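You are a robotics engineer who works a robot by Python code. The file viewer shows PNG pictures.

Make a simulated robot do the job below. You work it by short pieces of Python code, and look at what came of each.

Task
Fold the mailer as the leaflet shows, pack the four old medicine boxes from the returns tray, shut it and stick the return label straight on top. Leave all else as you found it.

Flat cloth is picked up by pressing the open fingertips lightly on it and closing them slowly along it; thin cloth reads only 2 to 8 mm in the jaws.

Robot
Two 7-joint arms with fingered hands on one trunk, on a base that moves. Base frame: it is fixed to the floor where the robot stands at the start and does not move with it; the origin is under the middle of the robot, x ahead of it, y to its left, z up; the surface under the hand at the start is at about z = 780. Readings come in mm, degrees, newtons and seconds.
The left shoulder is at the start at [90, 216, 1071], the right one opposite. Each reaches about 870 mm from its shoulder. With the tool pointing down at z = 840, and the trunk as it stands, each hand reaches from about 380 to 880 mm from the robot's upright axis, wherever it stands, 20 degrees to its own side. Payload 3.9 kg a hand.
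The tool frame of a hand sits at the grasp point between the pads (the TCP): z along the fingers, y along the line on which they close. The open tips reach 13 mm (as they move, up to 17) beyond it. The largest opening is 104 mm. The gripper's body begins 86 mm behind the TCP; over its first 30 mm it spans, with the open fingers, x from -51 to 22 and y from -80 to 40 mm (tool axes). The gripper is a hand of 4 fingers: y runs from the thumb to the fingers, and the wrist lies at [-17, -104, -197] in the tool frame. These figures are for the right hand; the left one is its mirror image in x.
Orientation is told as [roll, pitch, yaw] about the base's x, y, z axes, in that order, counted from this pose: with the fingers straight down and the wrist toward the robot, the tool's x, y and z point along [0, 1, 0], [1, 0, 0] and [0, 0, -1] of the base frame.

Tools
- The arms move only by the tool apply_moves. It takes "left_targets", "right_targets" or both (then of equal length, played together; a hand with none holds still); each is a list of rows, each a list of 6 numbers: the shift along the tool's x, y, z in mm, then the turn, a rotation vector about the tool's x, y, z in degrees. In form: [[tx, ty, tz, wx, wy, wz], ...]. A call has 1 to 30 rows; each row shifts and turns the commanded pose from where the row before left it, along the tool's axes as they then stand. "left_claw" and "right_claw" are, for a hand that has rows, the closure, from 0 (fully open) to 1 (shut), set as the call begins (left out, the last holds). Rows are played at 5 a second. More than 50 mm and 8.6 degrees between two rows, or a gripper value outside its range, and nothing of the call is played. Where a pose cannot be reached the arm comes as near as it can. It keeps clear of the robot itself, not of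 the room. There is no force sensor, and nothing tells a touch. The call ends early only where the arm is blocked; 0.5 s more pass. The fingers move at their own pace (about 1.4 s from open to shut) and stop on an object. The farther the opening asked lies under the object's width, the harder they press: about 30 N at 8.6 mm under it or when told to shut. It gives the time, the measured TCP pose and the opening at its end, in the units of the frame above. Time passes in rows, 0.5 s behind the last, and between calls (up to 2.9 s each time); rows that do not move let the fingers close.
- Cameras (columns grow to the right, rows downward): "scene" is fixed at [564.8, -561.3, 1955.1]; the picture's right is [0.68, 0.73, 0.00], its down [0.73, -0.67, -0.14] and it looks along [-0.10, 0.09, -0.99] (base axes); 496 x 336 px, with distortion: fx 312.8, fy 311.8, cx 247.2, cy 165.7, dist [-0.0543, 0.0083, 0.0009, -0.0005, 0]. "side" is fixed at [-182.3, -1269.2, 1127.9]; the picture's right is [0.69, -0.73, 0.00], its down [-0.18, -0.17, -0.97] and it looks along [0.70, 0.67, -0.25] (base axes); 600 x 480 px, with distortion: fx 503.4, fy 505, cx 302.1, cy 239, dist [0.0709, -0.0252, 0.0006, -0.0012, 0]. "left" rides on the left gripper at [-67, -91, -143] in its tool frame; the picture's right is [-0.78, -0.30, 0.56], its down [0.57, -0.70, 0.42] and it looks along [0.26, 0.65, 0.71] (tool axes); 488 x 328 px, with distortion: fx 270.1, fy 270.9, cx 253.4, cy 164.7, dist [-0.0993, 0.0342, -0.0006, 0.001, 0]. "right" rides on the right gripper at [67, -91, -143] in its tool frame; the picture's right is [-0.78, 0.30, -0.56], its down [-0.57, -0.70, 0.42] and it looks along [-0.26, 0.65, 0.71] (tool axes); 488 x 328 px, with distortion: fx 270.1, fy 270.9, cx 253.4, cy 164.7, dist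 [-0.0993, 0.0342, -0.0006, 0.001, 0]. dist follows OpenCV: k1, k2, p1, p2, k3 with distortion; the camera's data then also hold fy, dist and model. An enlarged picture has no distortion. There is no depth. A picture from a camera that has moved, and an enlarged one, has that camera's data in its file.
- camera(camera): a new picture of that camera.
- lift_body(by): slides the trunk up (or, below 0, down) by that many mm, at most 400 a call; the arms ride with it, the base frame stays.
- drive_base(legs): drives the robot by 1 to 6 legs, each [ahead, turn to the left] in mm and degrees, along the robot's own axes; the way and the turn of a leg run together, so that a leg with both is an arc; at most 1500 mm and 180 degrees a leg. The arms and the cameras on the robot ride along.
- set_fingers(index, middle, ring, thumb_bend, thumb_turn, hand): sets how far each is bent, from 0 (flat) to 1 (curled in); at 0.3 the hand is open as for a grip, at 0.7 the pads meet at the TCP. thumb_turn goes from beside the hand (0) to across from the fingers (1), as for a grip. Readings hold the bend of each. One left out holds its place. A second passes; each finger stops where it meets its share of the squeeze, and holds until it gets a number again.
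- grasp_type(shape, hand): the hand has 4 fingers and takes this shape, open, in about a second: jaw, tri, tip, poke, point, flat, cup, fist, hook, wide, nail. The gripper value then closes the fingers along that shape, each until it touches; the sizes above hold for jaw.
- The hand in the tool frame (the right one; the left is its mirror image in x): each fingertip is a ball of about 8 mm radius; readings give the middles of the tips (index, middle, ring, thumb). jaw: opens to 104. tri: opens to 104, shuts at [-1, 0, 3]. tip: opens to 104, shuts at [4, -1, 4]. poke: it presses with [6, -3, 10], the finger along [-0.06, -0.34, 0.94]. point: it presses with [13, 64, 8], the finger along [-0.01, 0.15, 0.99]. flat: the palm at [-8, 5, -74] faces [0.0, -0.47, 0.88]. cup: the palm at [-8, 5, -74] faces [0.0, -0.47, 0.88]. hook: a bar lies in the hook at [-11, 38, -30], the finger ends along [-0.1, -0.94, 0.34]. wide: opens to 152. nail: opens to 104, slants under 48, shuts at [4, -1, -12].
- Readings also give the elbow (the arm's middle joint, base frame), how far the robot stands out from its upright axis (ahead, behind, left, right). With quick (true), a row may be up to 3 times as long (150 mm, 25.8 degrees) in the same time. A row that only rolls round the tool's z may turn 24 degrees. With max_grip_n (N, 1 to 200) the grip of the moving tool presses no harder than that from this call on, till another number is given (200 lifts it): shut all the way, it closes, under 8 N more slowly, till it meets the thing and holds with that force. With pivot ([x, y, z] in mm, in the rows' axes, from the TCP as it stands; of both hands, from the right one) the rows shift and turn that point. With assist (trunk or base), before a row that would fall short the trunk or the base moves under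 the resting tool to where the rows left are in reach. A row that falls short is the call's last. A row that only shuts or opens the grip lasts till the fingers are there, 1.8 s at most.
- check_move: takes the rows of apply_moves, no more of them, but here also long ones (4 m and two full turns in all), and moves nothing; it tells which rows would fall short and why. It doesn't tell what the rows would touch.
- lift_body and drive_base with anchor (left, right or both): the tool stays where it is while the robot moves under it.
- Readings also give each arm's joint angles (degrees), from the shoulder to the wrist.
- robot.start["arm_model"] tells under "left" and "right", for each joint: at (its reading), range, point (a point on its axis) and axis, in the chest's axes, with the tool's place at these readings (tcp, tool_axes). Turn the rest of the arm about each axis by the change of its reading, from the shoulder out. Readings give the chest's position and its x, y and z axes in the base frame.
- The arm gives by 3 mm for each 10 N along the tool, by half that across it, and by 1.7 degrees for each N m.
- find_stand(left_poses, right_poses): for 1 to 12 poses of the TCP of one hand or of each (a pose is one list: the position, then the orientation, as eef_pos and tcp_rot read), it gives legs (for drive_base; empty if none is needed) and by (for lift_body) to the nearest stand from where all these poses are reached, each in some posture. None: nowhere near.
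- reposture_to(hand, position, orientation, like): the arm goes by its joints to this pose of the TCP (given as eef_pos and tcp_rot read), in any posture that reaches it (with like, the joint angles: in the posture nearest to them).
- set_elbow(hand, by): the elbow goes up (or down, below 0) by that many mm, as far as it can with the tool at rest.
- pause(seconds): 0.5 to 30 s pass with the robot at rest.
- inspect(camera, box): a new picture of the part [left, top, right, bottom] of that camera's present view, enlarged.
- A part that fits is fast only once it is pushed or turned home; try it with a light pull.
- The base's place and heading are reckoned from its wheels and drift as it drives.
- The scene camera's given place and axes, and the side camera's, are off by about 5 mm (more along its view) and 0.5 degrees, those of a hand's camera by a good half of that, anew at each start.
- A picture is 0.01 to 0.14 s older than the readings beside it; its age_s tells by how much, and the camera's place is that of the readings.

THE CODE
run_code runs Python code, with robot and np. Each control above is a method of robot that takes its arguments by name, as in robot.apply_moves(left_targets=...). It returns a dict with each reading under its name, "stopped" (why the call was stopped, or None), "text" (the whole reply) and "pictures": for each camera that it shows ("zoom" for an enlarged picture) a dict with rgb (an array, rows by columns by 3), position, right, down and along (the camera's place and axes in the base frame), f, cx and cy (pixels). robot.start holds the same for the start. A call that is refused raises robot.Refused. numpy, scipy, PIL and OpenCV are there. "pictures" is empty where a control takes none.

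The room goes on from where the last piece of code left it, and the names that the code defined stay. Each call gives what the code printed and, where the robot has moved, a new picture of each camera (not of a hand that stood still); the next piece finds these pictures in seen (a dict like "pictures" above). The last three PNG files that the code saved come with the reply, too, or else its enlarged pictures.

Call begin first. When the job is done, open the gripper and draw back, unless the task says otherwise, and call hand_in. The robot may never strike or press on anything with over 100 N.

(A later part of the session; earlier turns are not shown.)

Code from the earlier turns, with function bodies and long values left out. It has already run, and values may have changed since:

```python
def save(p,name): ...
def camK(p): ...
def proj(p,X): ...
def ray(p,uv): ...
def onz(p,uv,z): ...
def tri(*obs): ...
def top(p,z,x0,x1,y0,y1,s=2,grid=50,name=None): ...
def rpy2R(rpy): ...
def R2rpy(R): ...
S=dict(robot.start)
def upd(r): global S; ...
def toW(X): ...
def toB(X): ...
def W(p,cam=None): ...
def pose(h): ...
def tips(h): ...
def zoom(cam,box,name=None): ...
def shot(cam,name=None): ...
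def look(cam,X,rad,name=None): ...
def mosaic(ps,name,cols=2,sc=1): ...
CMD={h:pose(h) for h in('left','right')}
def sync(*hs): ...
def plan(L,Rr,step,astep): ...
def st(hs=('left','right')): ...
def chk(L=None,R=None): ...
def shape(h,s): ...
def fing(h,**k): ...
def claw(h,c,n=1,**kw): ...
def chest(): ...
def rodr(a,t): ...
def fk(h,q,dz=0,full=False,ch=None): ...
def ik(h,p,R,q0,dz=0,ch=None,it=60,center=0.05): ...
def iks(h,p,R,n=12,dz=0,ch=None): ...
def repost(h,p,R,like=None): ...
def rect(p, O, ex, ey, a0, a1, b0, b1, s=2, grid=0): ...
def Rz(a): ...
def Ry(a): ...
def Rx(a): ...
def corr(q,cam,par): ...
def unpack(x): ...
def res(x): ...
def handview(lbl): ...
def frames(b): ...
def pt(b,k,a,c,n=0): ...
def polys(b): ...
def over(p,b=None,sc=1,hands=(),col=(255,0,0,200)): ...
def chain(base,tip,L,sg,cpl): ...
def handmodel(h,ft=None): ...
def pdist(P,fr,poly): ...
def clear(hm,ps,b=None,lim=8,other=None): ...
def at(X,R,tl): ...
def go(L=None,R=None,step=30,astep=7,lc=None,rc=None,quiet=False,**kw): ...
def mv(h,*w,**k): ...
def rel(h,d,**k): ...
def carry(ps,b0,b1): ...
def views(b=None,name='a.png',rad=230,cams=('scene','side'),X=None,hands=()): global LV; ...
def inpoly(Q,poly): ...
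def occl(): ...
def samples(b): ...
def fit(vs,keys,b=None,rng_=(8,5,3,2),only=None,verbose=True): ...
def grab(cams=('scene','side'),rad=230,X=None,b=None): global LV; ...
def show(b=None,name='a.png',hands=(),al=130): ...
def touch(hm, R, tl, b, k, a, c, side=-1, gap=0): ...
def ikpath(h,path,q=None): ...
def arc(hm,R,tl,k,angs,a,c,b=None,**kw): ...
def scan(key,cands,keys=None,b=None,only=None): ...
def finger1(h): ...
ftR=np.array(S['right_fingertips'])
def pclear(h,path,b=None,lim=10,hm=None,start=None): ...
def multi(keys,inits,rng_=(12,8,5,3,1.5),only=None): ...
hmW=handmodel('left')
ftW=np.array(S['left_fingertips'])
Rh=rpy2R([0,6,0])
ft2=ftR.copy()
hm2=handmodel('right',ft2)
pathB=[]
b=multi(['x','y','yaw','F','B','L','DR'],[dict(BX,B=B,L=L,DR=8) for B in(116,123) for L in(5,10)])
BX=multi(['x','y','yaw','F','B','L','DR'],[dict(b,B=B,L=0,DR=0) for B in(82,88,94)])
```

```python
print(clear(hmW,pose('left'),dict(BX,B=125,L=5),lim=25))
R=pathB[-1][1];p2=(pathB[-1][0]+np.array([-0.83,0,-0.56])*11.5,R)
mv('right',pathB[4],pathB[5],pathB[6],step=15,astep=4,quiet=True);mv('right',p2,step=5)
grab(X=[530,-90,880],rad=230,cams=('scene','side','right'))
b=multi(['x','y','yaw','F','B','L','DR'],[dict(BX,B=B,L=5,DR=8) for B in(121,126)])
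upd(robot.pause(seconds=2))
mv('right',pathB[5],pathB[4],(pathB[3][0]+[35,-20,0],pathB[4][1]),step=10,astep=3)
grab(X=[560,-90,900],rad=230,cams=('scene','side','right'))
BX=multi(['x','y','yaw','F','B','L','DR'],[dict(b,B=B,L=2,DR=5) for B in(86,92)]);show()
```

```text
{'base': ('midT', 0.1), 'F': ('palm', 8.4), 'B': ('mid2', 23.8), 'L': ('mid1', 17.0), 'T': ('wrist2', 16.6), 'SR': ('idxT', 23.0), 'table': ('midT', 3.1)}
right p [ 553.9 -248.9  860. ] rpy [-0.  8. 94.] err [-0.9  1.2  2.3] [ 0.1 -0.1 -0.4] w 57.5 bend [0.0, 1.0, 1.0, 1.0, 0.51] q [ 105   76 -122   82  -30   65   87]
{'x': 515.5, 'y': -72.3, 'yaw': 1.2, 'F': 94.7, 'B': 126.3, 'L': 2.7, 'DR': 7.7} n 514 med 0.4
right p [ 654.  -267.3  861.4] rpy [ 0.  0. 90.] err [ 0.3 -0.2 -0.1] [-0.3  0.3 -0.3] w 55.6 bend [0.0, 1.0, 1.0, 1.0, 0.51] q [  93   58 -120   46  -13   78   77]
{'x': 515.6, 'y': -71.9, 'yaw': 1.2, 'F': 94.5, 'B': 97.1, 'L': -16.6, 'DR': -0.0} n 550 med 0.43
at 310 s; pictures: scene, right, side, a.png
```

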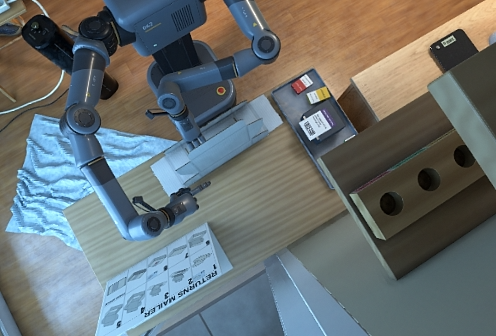

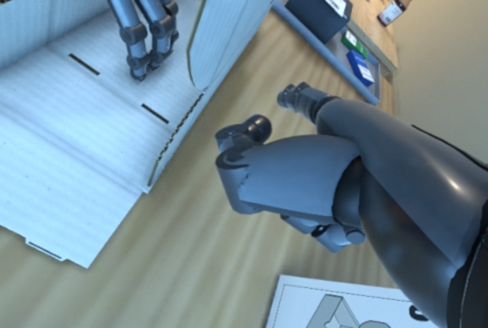

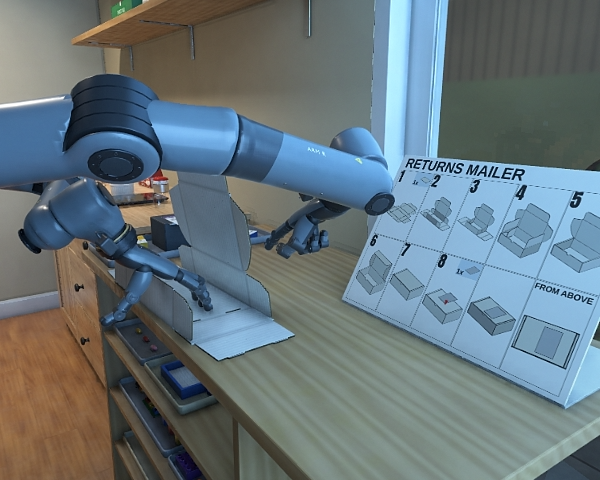

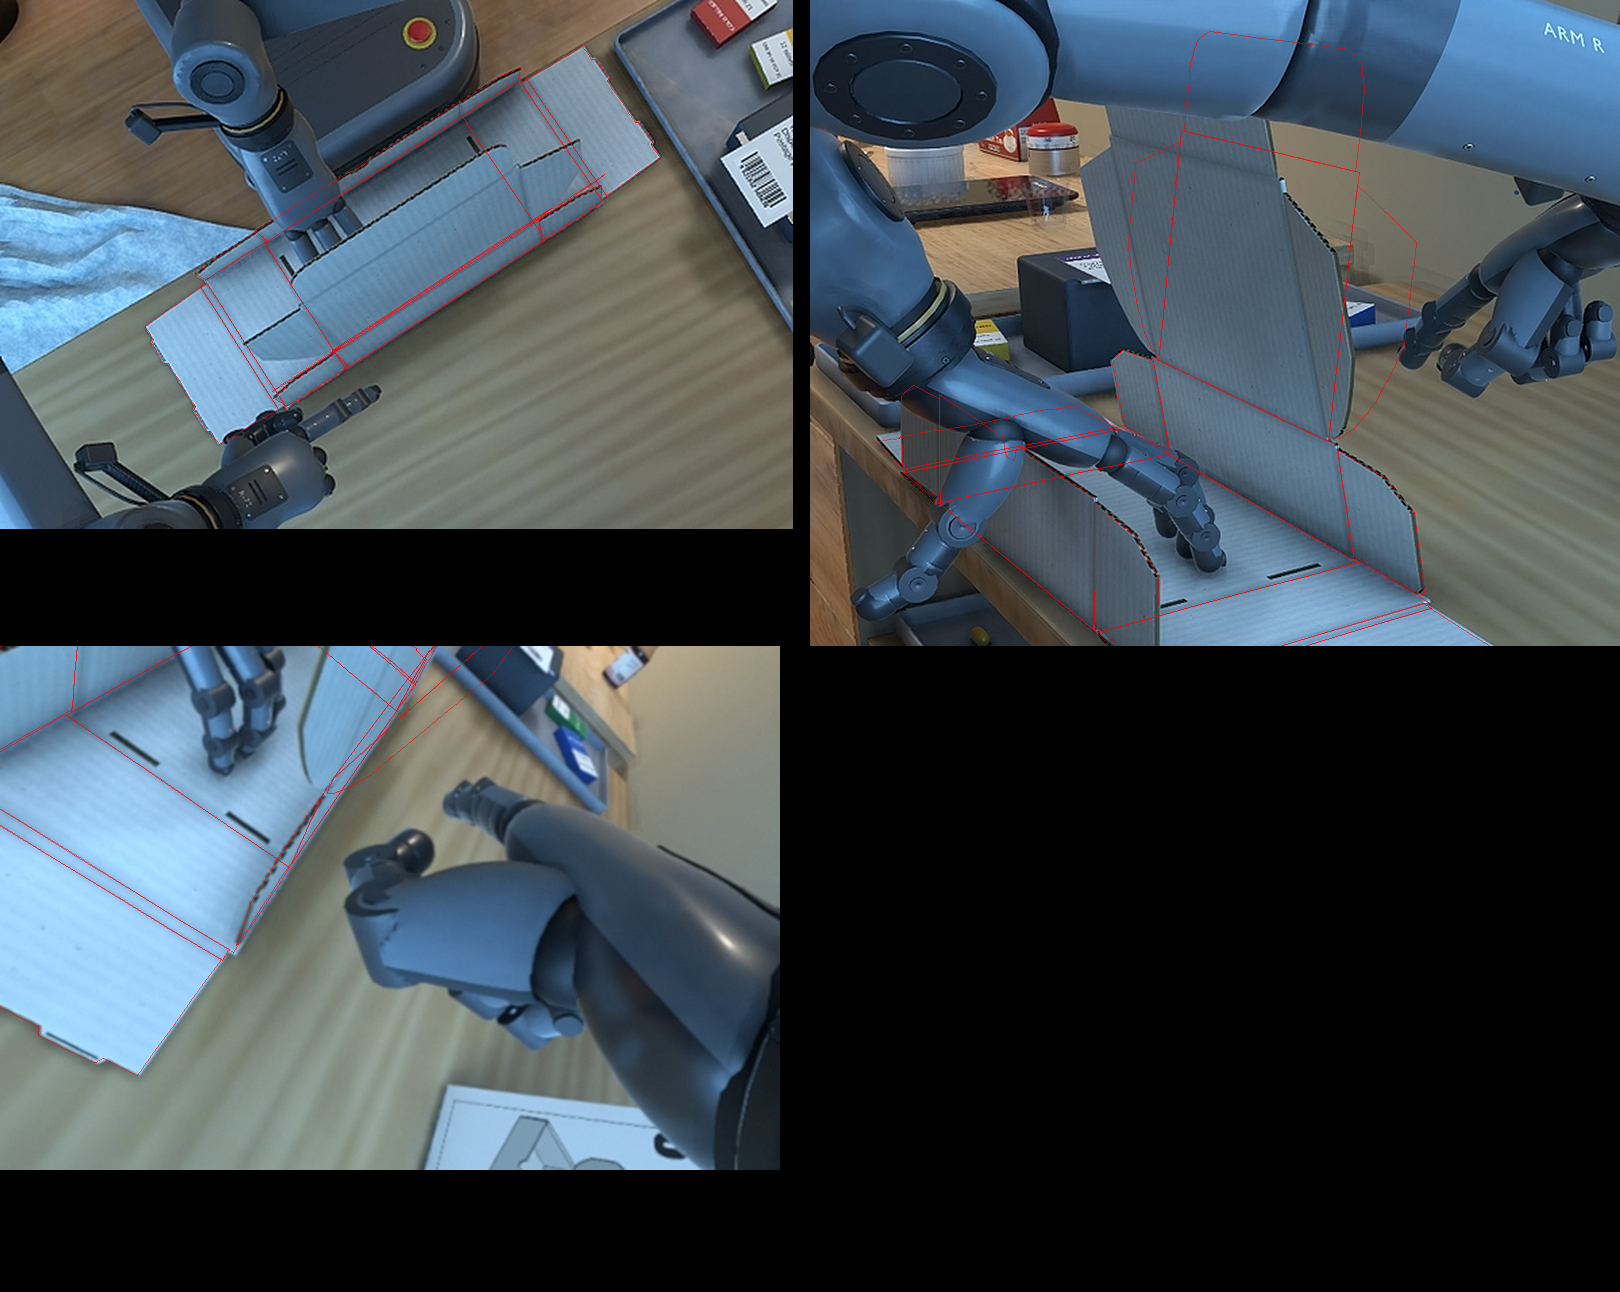

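```python
BX=multi(['x','y','yaw','F','B','L','DR','DL','T'],[dict(BX,B=97,L=L,DR=7) for L in(0,4,8)])
hmR=handmodel('right');ftR=np.array(S['right_fingertips']);R=rpy2R([0,-5,90])
def lidpush(B): return touch(hmR,R,ftR[0],dict(BX,B=B,L=BX['L']-(97-B)*0.12),'DR',14,75,side=1)
p0=lidpush(103);pre=(p0[0]+[0,-70,0],R);w0=(np.array([CMD['right'][0][0],pre[0][1],CMD['right'][0][2]]),R)
print(pclear('right',[w0,pre,p0]),clear(hmR,lidpush(72),dict(BX,B=72,L=0)))
mv('right',w0,pre,p0,quiet=True)
mv('right',*[lidpush(B) for B in(92,82,73)],step=8)
grab(X=[560,-90,900],rad=230,cams=('scene','side','right'))
b=multi(['x','y','yaw','F','B','L','DR'],[dict(BX,B=B,L=0,DR=0) for B in(72,78)]);show(b,'b.png')
mv('right',*[lidpush(B) for B in(82,92,103)],step=12,quiet=True)
grab(X=[560,-90,900],rad=230,cams=('scene','side','right'))
BX=multi(['x','y','yaw','F','B','L','DR'],[dict(BX,B=B,L=2,DR=4) for B in(85,90,95)]);show()
```

```text
{'x': 515.7, 'y': -71.9, 'yaw': 1.2, 'F': 94.4, 'B': 97.1, 'L': 1.7, 'DR': 8.2, 'DL': 0.6, 'T': 0.1} n 604 med 0.39
{'DR': (2, ('mid1', 9.1))} {'L': ('idxT', 6.9), 'DR': ('idx1', -2.6)}
right p [ 641.3 -278.6  889.1] rpy [ 0. -5. 90.] err [-0.3  0.7  0.7] [ 0.   0.3 -0.2] w 56.2 bend [0.0, 1.0, 1.0, 1.0, 0.51] q [  90   63 -111   47  -15   82   78]
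{'x': 514.1, 'y': -71.5, 'yaw': 1.1, 'F': 95.5, 'B': 71.8, 'L': -0.2, 'DR': 3.9} n 633 med 0.54
{'x': 515.6, 'y': -72.4, 'yaw': 1.2, 'F': 94.5, 'B': 84.7, 'L': -2.9, 'DR': 6.2} n 626 med 0.42
at 319 s; pictures: scene, right, side, b.png, a.png
```

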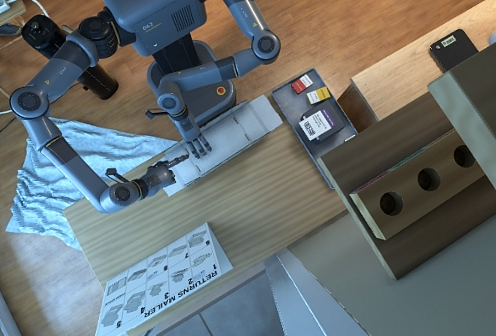

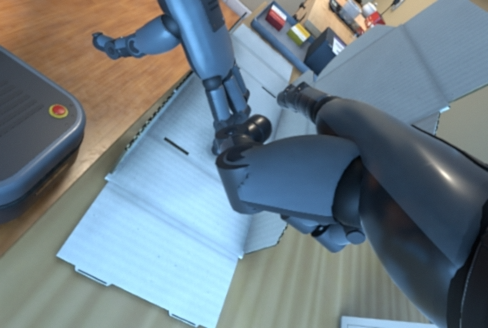

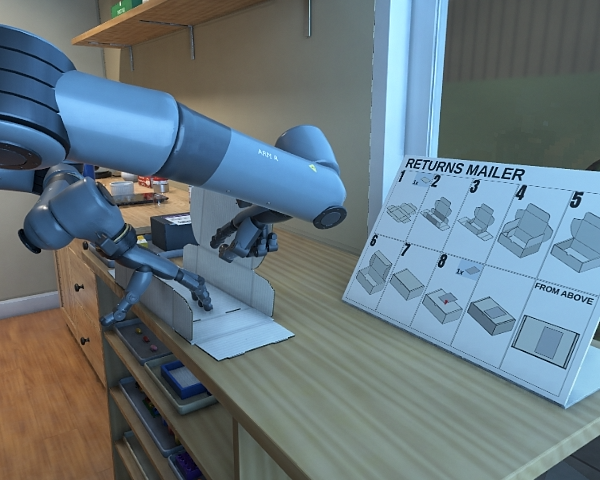

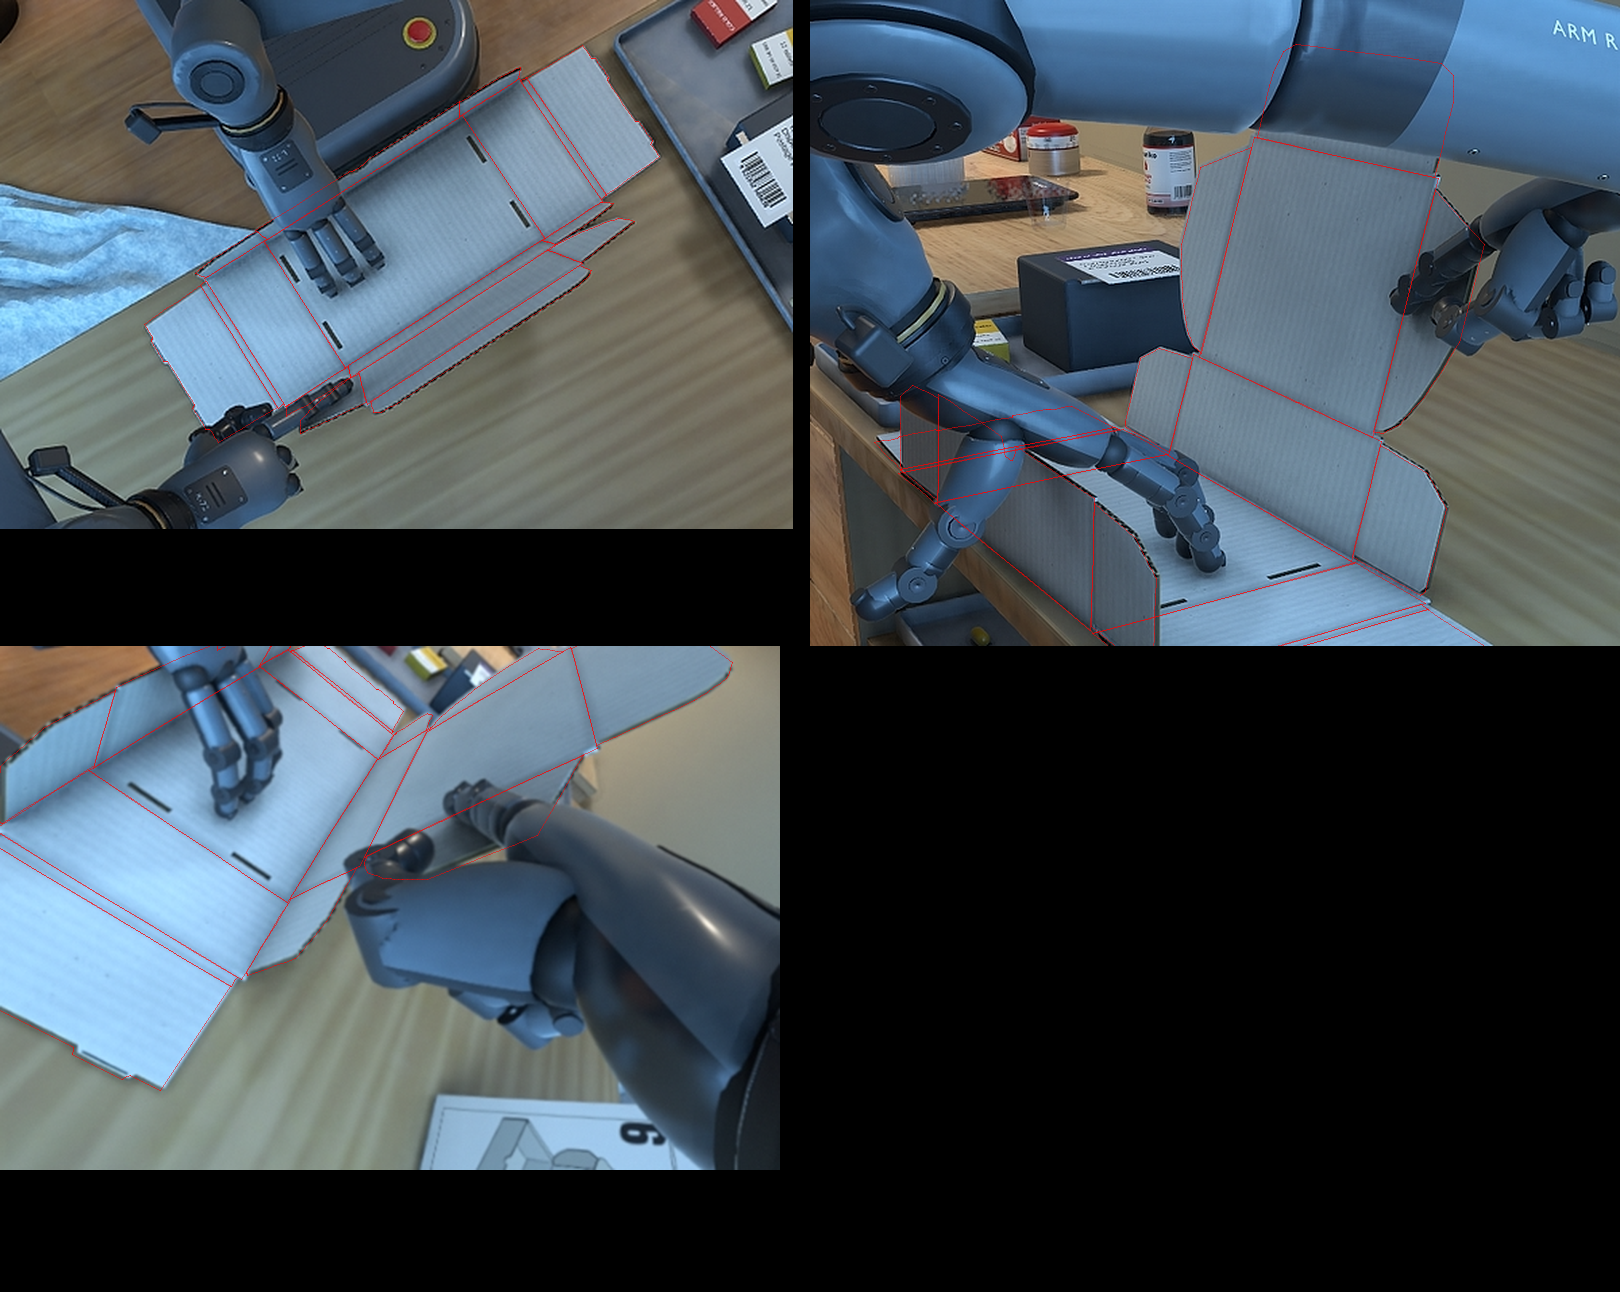

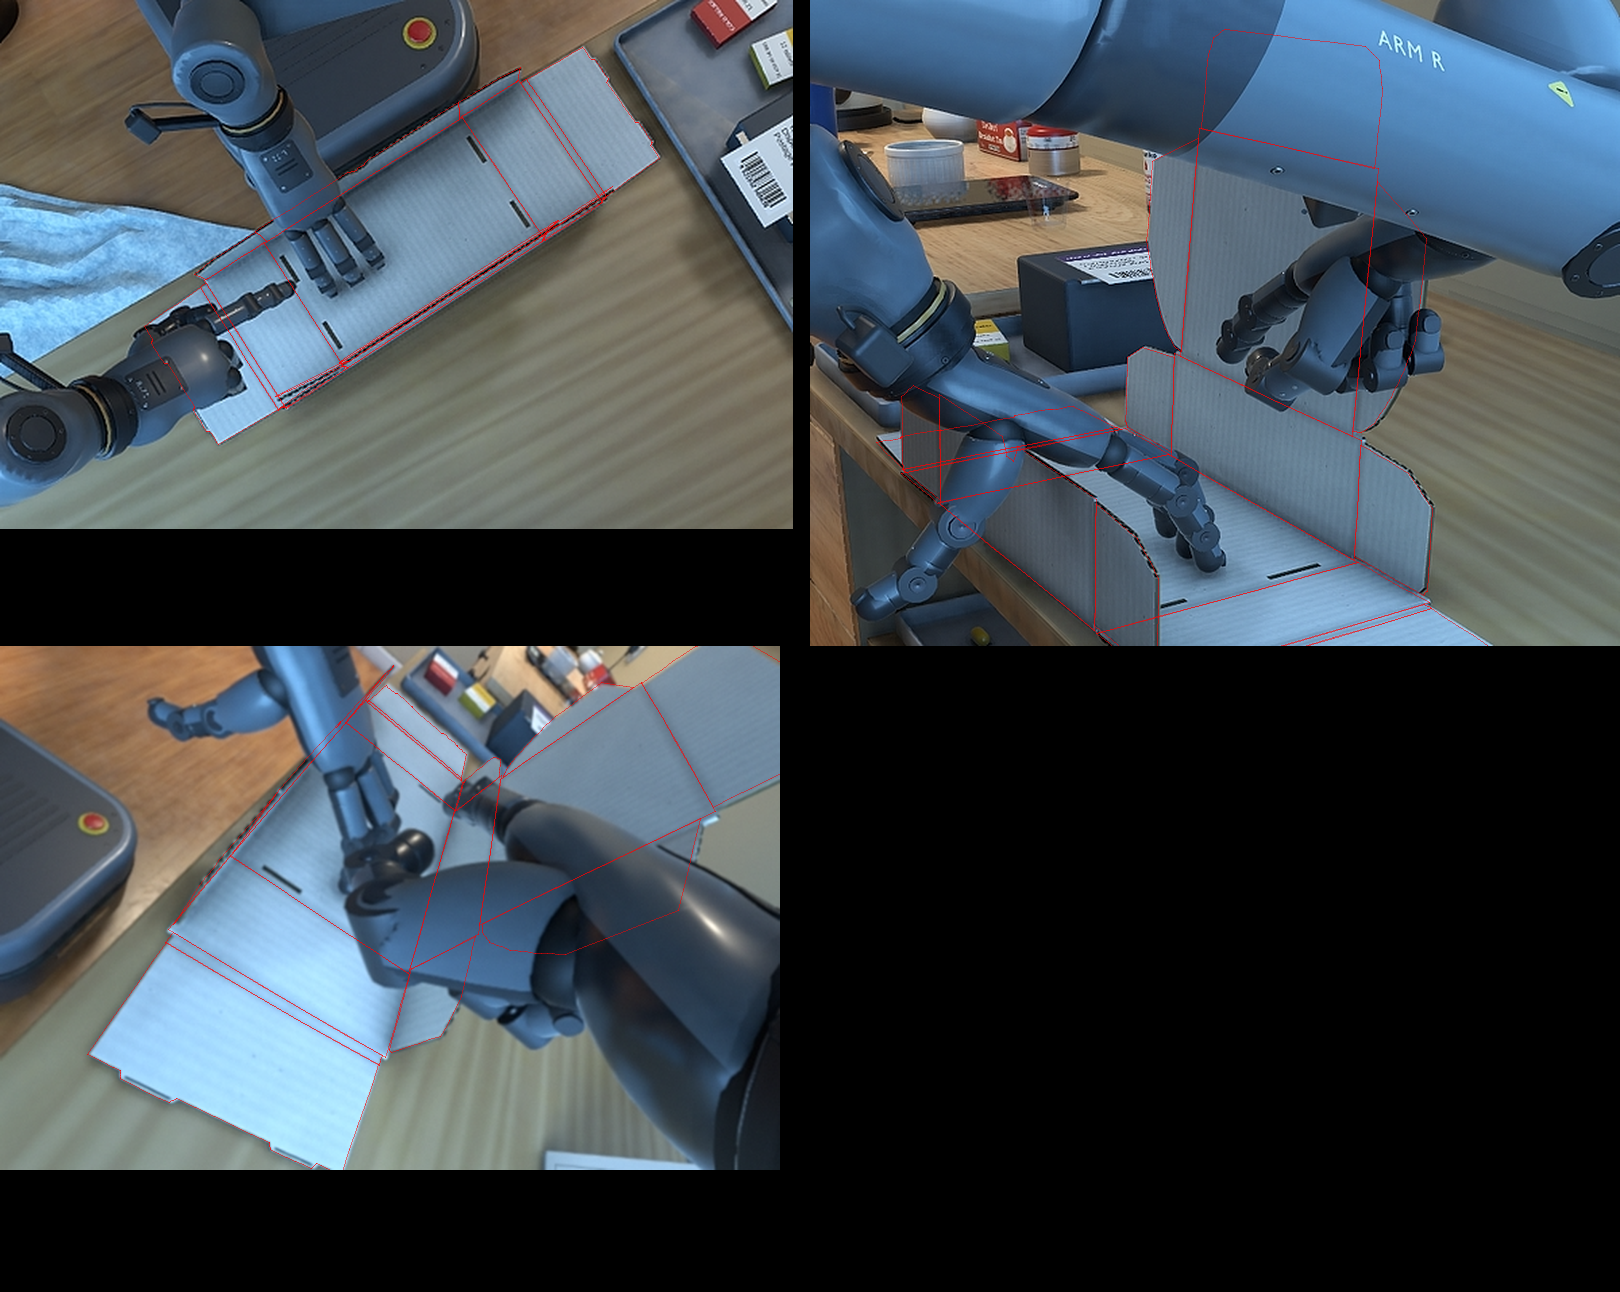

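```python
w1=(CMD['right'][0]+[0,-75,0],CMD['right'][1]);w2=(np.array([665,w1[0][1],865.]),pathB[4][1]);w3=(pathB[3][0]+[35,0,0],pathB[4][1])
print(pclear('right',[w1,w2,w3]))
mv('right',w1,w2,w3,quiet=True)
pm=(pathB[5][0]*0.4+pathB[6][0]*0.6,rpy2R([0,6.8,93.2]))
mv('right',pathB[4],pathB[5],pm,step=10,astep=4)
grab(X=[530,-90,880],rad=230,cams=('scene','side','right'))
b=multi(['x','y','yaw','F','B','L','DR'],[dict(BX,B=B,L=4,DR=8) for B in(111,117)])
mv('right',pathB[5],pathB[4],w3,step=10,astep=3)
grab(X=[560,-90,900],rad=230,cams=('scene','side','right'))
BX=multi(['x','y','yaw','F','B','L','DR'],[dict(b,B=B,L=1,DR=6) for B in(84,88,92)]);show()
```

```text
{'DR': (2, ('thT', 8.9))}
right p [ 570.8 -249.8  865.7] rpy [ 0.  7. 93.] err [1.4 0.2 0.1] [ 0.1  0.  -0.2] w 56.1 bend [0.0, 1.0, 1.0, 1.0, 0.51] q [ 106   74 -124   78  -26   67   85]
{'x': 515.5, 'y': -71.9, 'yaw': 1.2, 'F': 94.9, 'B': 116.7, 'L': 1.1, 'DR': 8.5} n 556 med 0.4
right p [ 655.4 -244.9  861.2] rpy [ 0.  0. 90.] err [ 1.7  2.2 -0.3] [ 0.   0.  -0.1] w 55.6 bend [0.01, 1.0, 1.0, 1.0, 0.51] q [  95   57 -121   49  -12   76   78]
{'x': 515.6, 'y': -71.7, 'yaw': 1.2, 'F': 94.5, 'B': 96.3, 'L': -15.8, 'DR': 1.0} n 542 med 0.44
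at 326 s; pictures: scene, right, side, a.png
```

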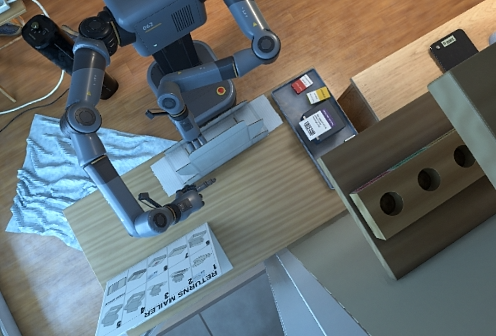

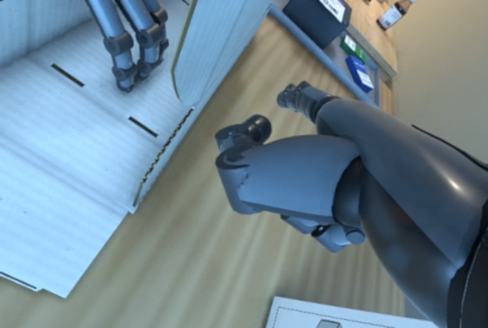

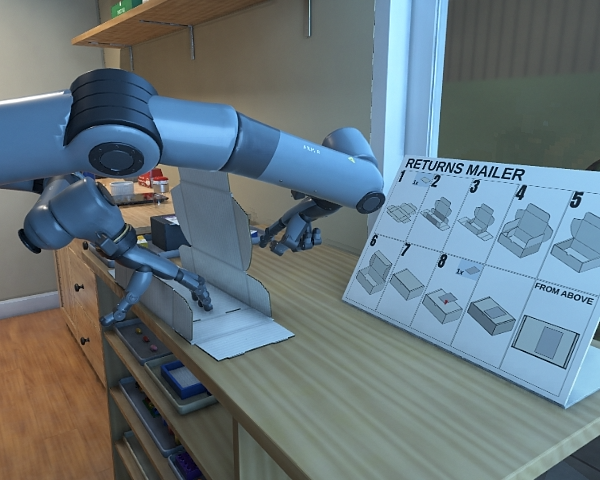

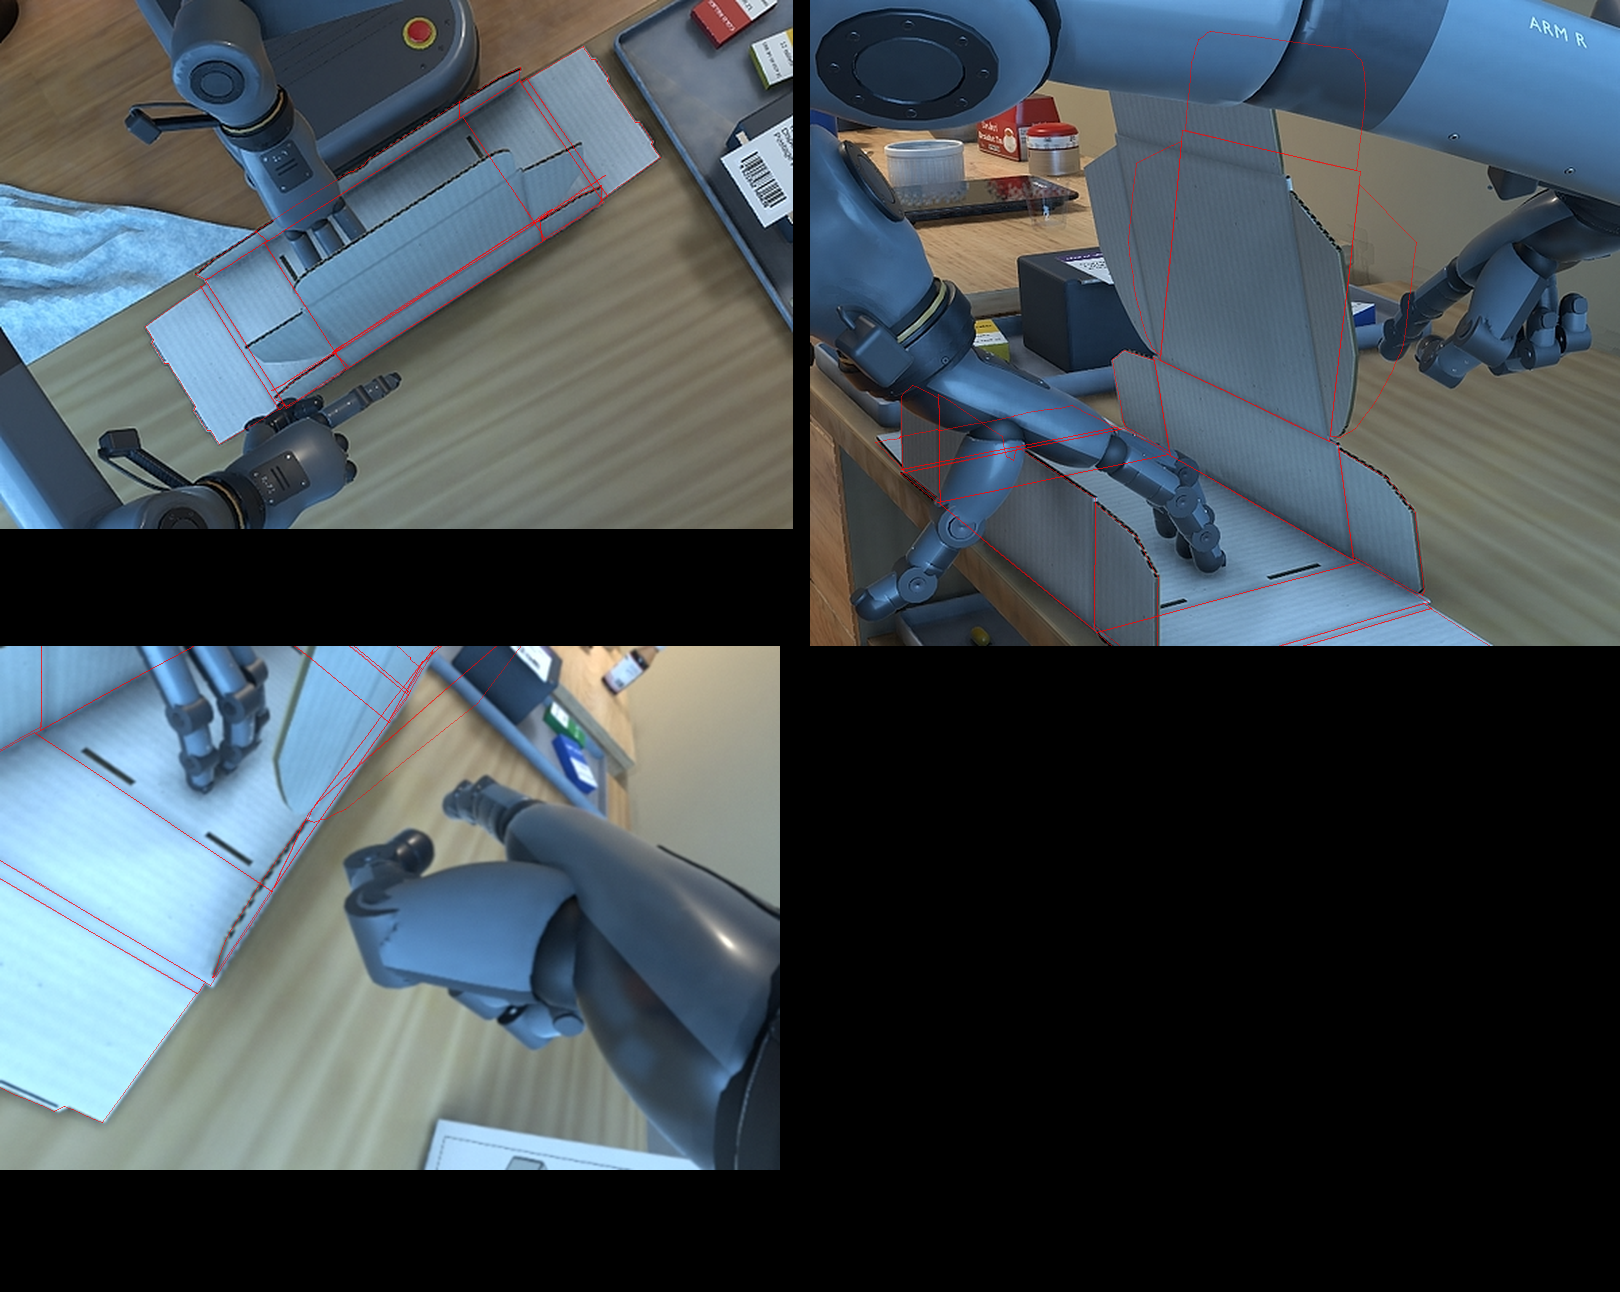

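```python
BX=multi(['x','y','yaw','F','B','L','DR'],[dict(BX,B=96.3,L=2,DR=7)])
rel('left',[0,0,14],step=7,quiet=True);sync('left')
hold=at(pt(BX,'base',0,15,9),Rh,ftW[1]);mv('left',(hold[0]+[0,0,6],Rh),step=15,quiet=True);mv('left',(hold[0]+[0,0,-8],Rh),step=5)
hmR=handmodel('right');ftR=np.array(S['right_fingertips']);Re=rpy2R([0,3,91])
angs=[-8,10,30,50,70,90,105,118,128]
def earpath(h,k,angs,R,r=52,c=30,b=None):
    hm=handmodel(h);ft=np.array(S[h+'_fingertips']);b=b or BX
    return [touch(hm,R,ft[0],dict(b,**{k:t}),k,r,c) for t in angs]
bq=dict(BX,B=92);pe=earpath('right','BR',angs,Re,b=bq)
for t,p in zip(angs,pe): print(t,clear(hmR,p,dict(bq,BR=t),other=(hmW,pose('left'))))
w=(np.array([CMD['right'][0][0],pe[0][0][1],CMD['right'][0][2]]),Re);print(pclear('right',[w,pe[0]]));print(chk(R=[w]+pe)[:80])
```

```text
{'x': 515.6, 'y': -71.7, 'yaw': 1.2, 'F': 94.4, 'B': 96.3, 'L': 1.3, 'DR': 8.1} n 615 med 0.42
left p [430.4 -68.4 783.3] rpy [0. 4. 1.] err [-0.6 -0.5  4.5] [ 0.1 -1.5  0.5] w 151.8 bend [0.14, 0.15, 0.12, 0.0, 0.96] q [ 75  34 -83 126  44 -94 107]
-8 {'BR': ('idxT', -0.0)}
10 {'BR': ('idxT', -0.0)}
30 {'BR': ('idxT', -0.0)}
50 {'BR': ('idxT', -0.0)}
70 {'BR': ('idxT', -0.0)}
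90 {'BR': ('idxT', -0.0)}
105 {'BR': ('idxT', -0.0)}
118 {'DR': ('palm', 7.4), 'BR': ('idxT', -0.0)}
128 {'DR': ('palm', -0.1), 'BR': ('idxT', -0.0)}
{'BR': (1, ('idxT', 9.3))}
every row is in reach
right fingertips at the last pose, as now bent (base frame
at 330 s; pictures: scene, left, side
```

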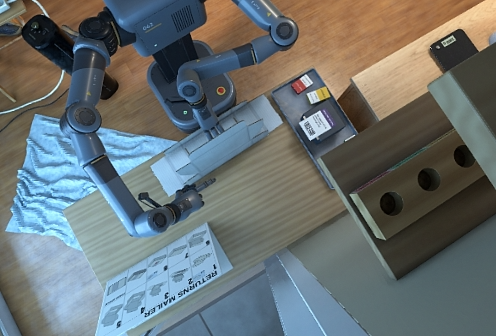

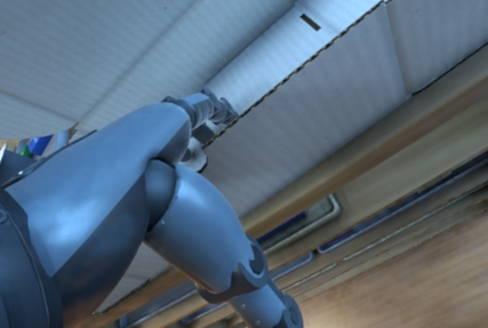

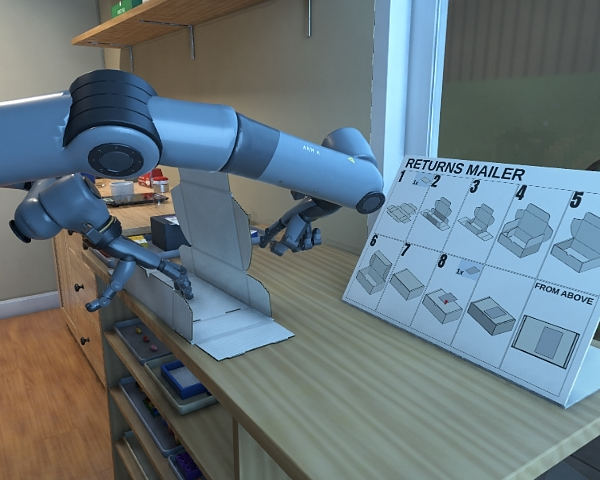

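```python
rel('left',[0,0,-2],quiet=True)
Re=rpy2R([0,0,91]);pe=earpath('right','BR',angs,Re,b=bq,c=25);print([clear(hmR,p,dict(bq,BR=t)) for t,p in zip(angs,pe)])
sync('right');mv('right',w,pe[0],quiet=True);mv('right',*pe[1:6],step=8)
grab(X=[540,-150,830],rad=160,cams=('scene','side','right'))
b=multi(['x','y','yaw','F','B','L','BR'],[dict(BX,B=B,BR=e) for B in(92,96) for e in(80,90)]);show(b)
```

```text
[{'BR': ('idx2', -0.1)}, {'BR': ('idxT', -0.0)}, {'BR': ('idxT', -0.0)}, {'BR': ('idxT', -0.0)}, {'BR': ('idxT', -0.0)}, {'BR': ('idxT', -0.0)}, {'BR': ('idxT', -0.0)}, {'BR': ('idxT', -0.0)}, {'DR': ('palm', 7.7), 'BR': ('idxT', -0.0)}]
right p [ 556.8 -289.   782.7] rpy [ 0.  0. 91.] err [-1.1 -1.3  2.3] [-0.2  0.1 -0.2] w 58.1 bend [0.0, 1.0, 1.0, 1.0, 0.51] q [  88   76 -118   76  -21   62   73]
{'x': 513.2, 'y': -70.8, 'yaw': -0.9, 'F': 97.1, 'B': 89.7, 'L': 2.2, 'BR': 98.2} n 487 med 0.43
at 336 s; pictures: scene, right, side, a.png
```

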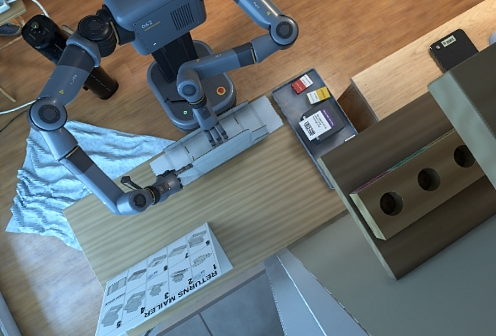

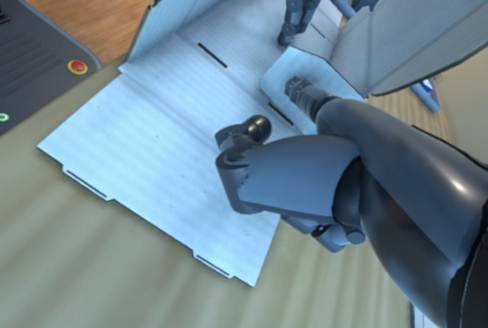

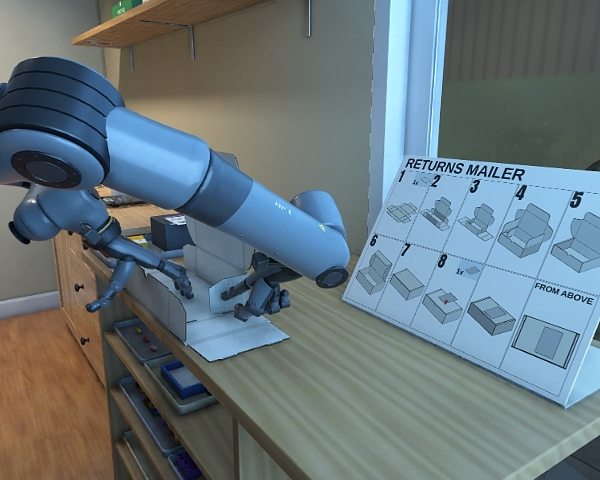

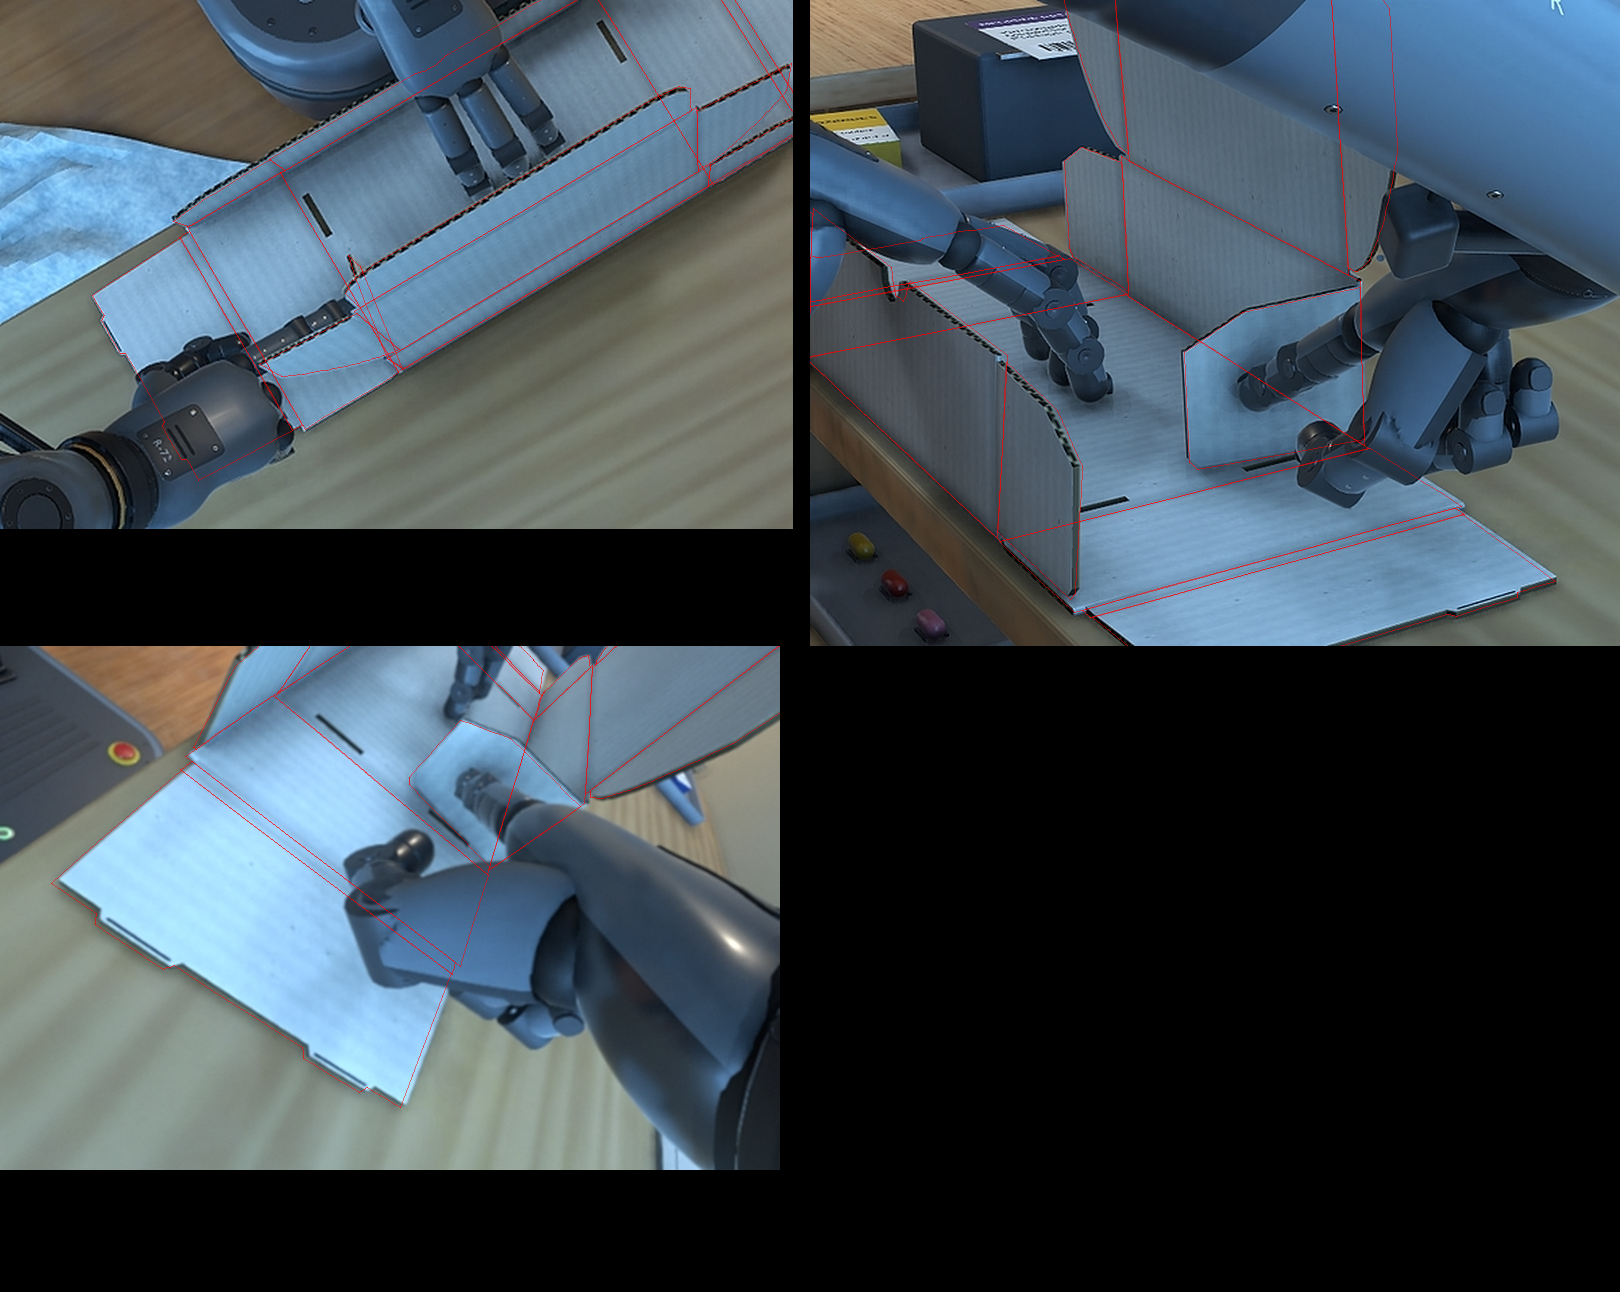

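```python
BX=b
pe=earpath('right','BR',[105,116,100,75,60],Re,c=25)
mv('right',*pe[:2],step=8,quiet=True)
grab(X=[540,-150,830],rad=160,cams=('scene','side','right'))
b=multi(['x','y','yaw','F','B','L','BR'],[dict(BX,BR=e) for e in(112,120,126)])
mv('right',*pe[2:],step=10,quiet=True)
grab(X=[540,-150,830],rad=160,cams=('scene','side','right'))
BX=multi(['x','y','yaw','F','B','L','BR'],[dict(b,BR=e) for e in(76,84,92,100)]);show()
```

```text
{'x': 513.3, 'y': -70.8, 'yaw': -0.9, 'F': 94.9, 'B': 87.7, 'L': 1.8, 'BR': 119.8} n 484 med 0.38
{'x': 513.7, 'y': -71.0, 'yaw': -0.9, 'F': 97.1, 'B': 87.5, 'L': 1.9, 'BR': 77.3} n 474 med 0.44
at 340 s; pictures: scene, right, side, a.png
```

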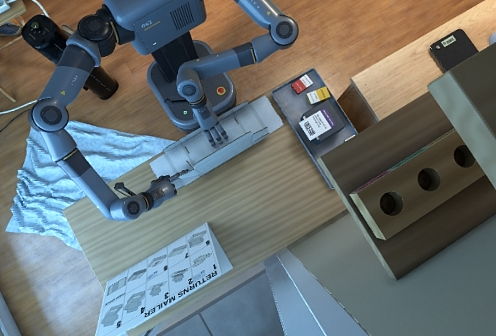

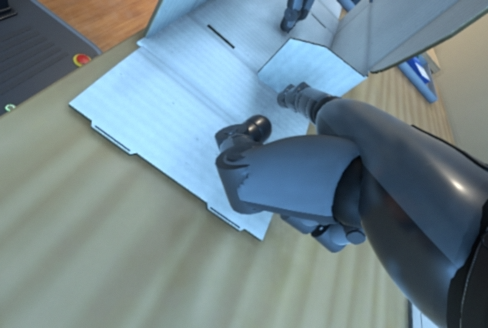

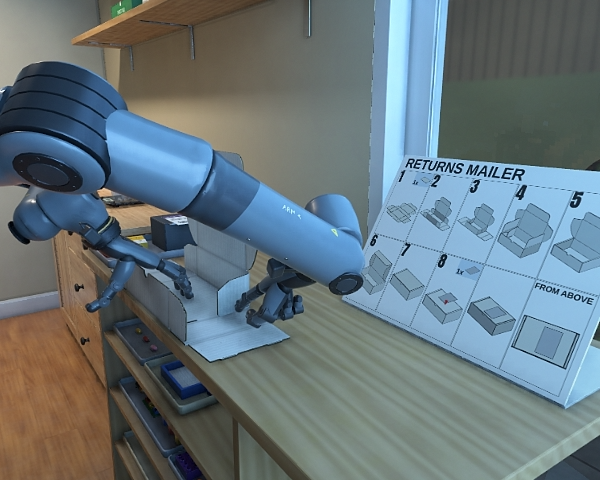

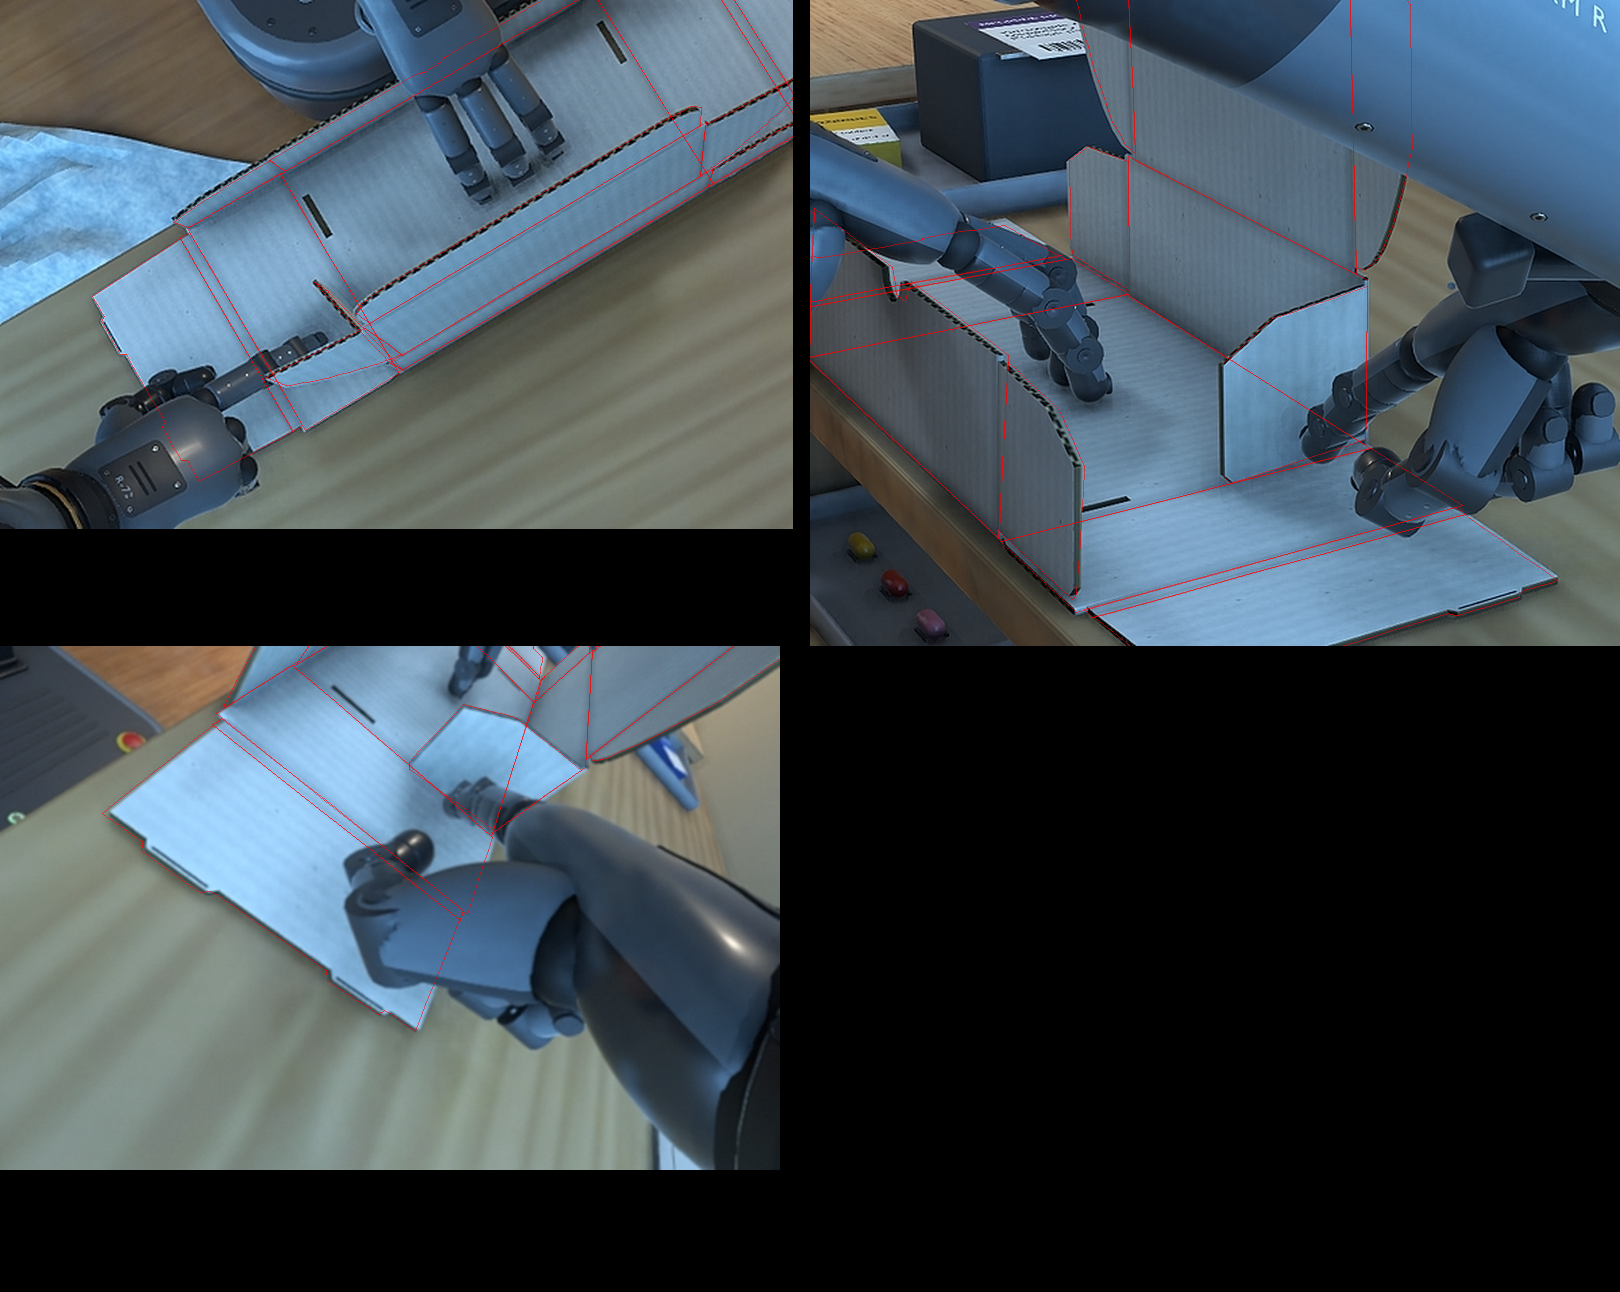

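```python
def look3(X,rad=160,cams=('scene','side','right')): grab(X=X,rad=rad,cams=cams)
pe=earpath('right','BR',[85,105,116,124,100,80,65],Re,c=25)
mv('right',*pe[:4],step=10,quiet=True);upd(robot.pause(seconds=2));look3([540,-150,830])
b=multi(['x','y','yaw','B','L','BR'],[dict(BX,BR=e) for e in(122,128)])
mv('right',*pe[4:],step=10,quiet=True);look3([540,-150,830])
BX=multi(['x','y','yaw','F','B','L','BR'],[dict(b,BR=e,F=95) for e in(84,92,100)]);show()
```

```text
{'x': 513.3, 'y': -71.3, 'yaw': -0.9, 'B': 87.3, 'L': 1.5, 'BR': 122.2} n 467 med 0.34
{'x': 513.5, 'y': -71.3, 'yaw': -0.8, 'F': 94.9, 'B': 87.4, 'L': 1.5, 'BR': 92.7} n 499 med 0.32
at 347 s; pictures: scene, right, side, a.png
```

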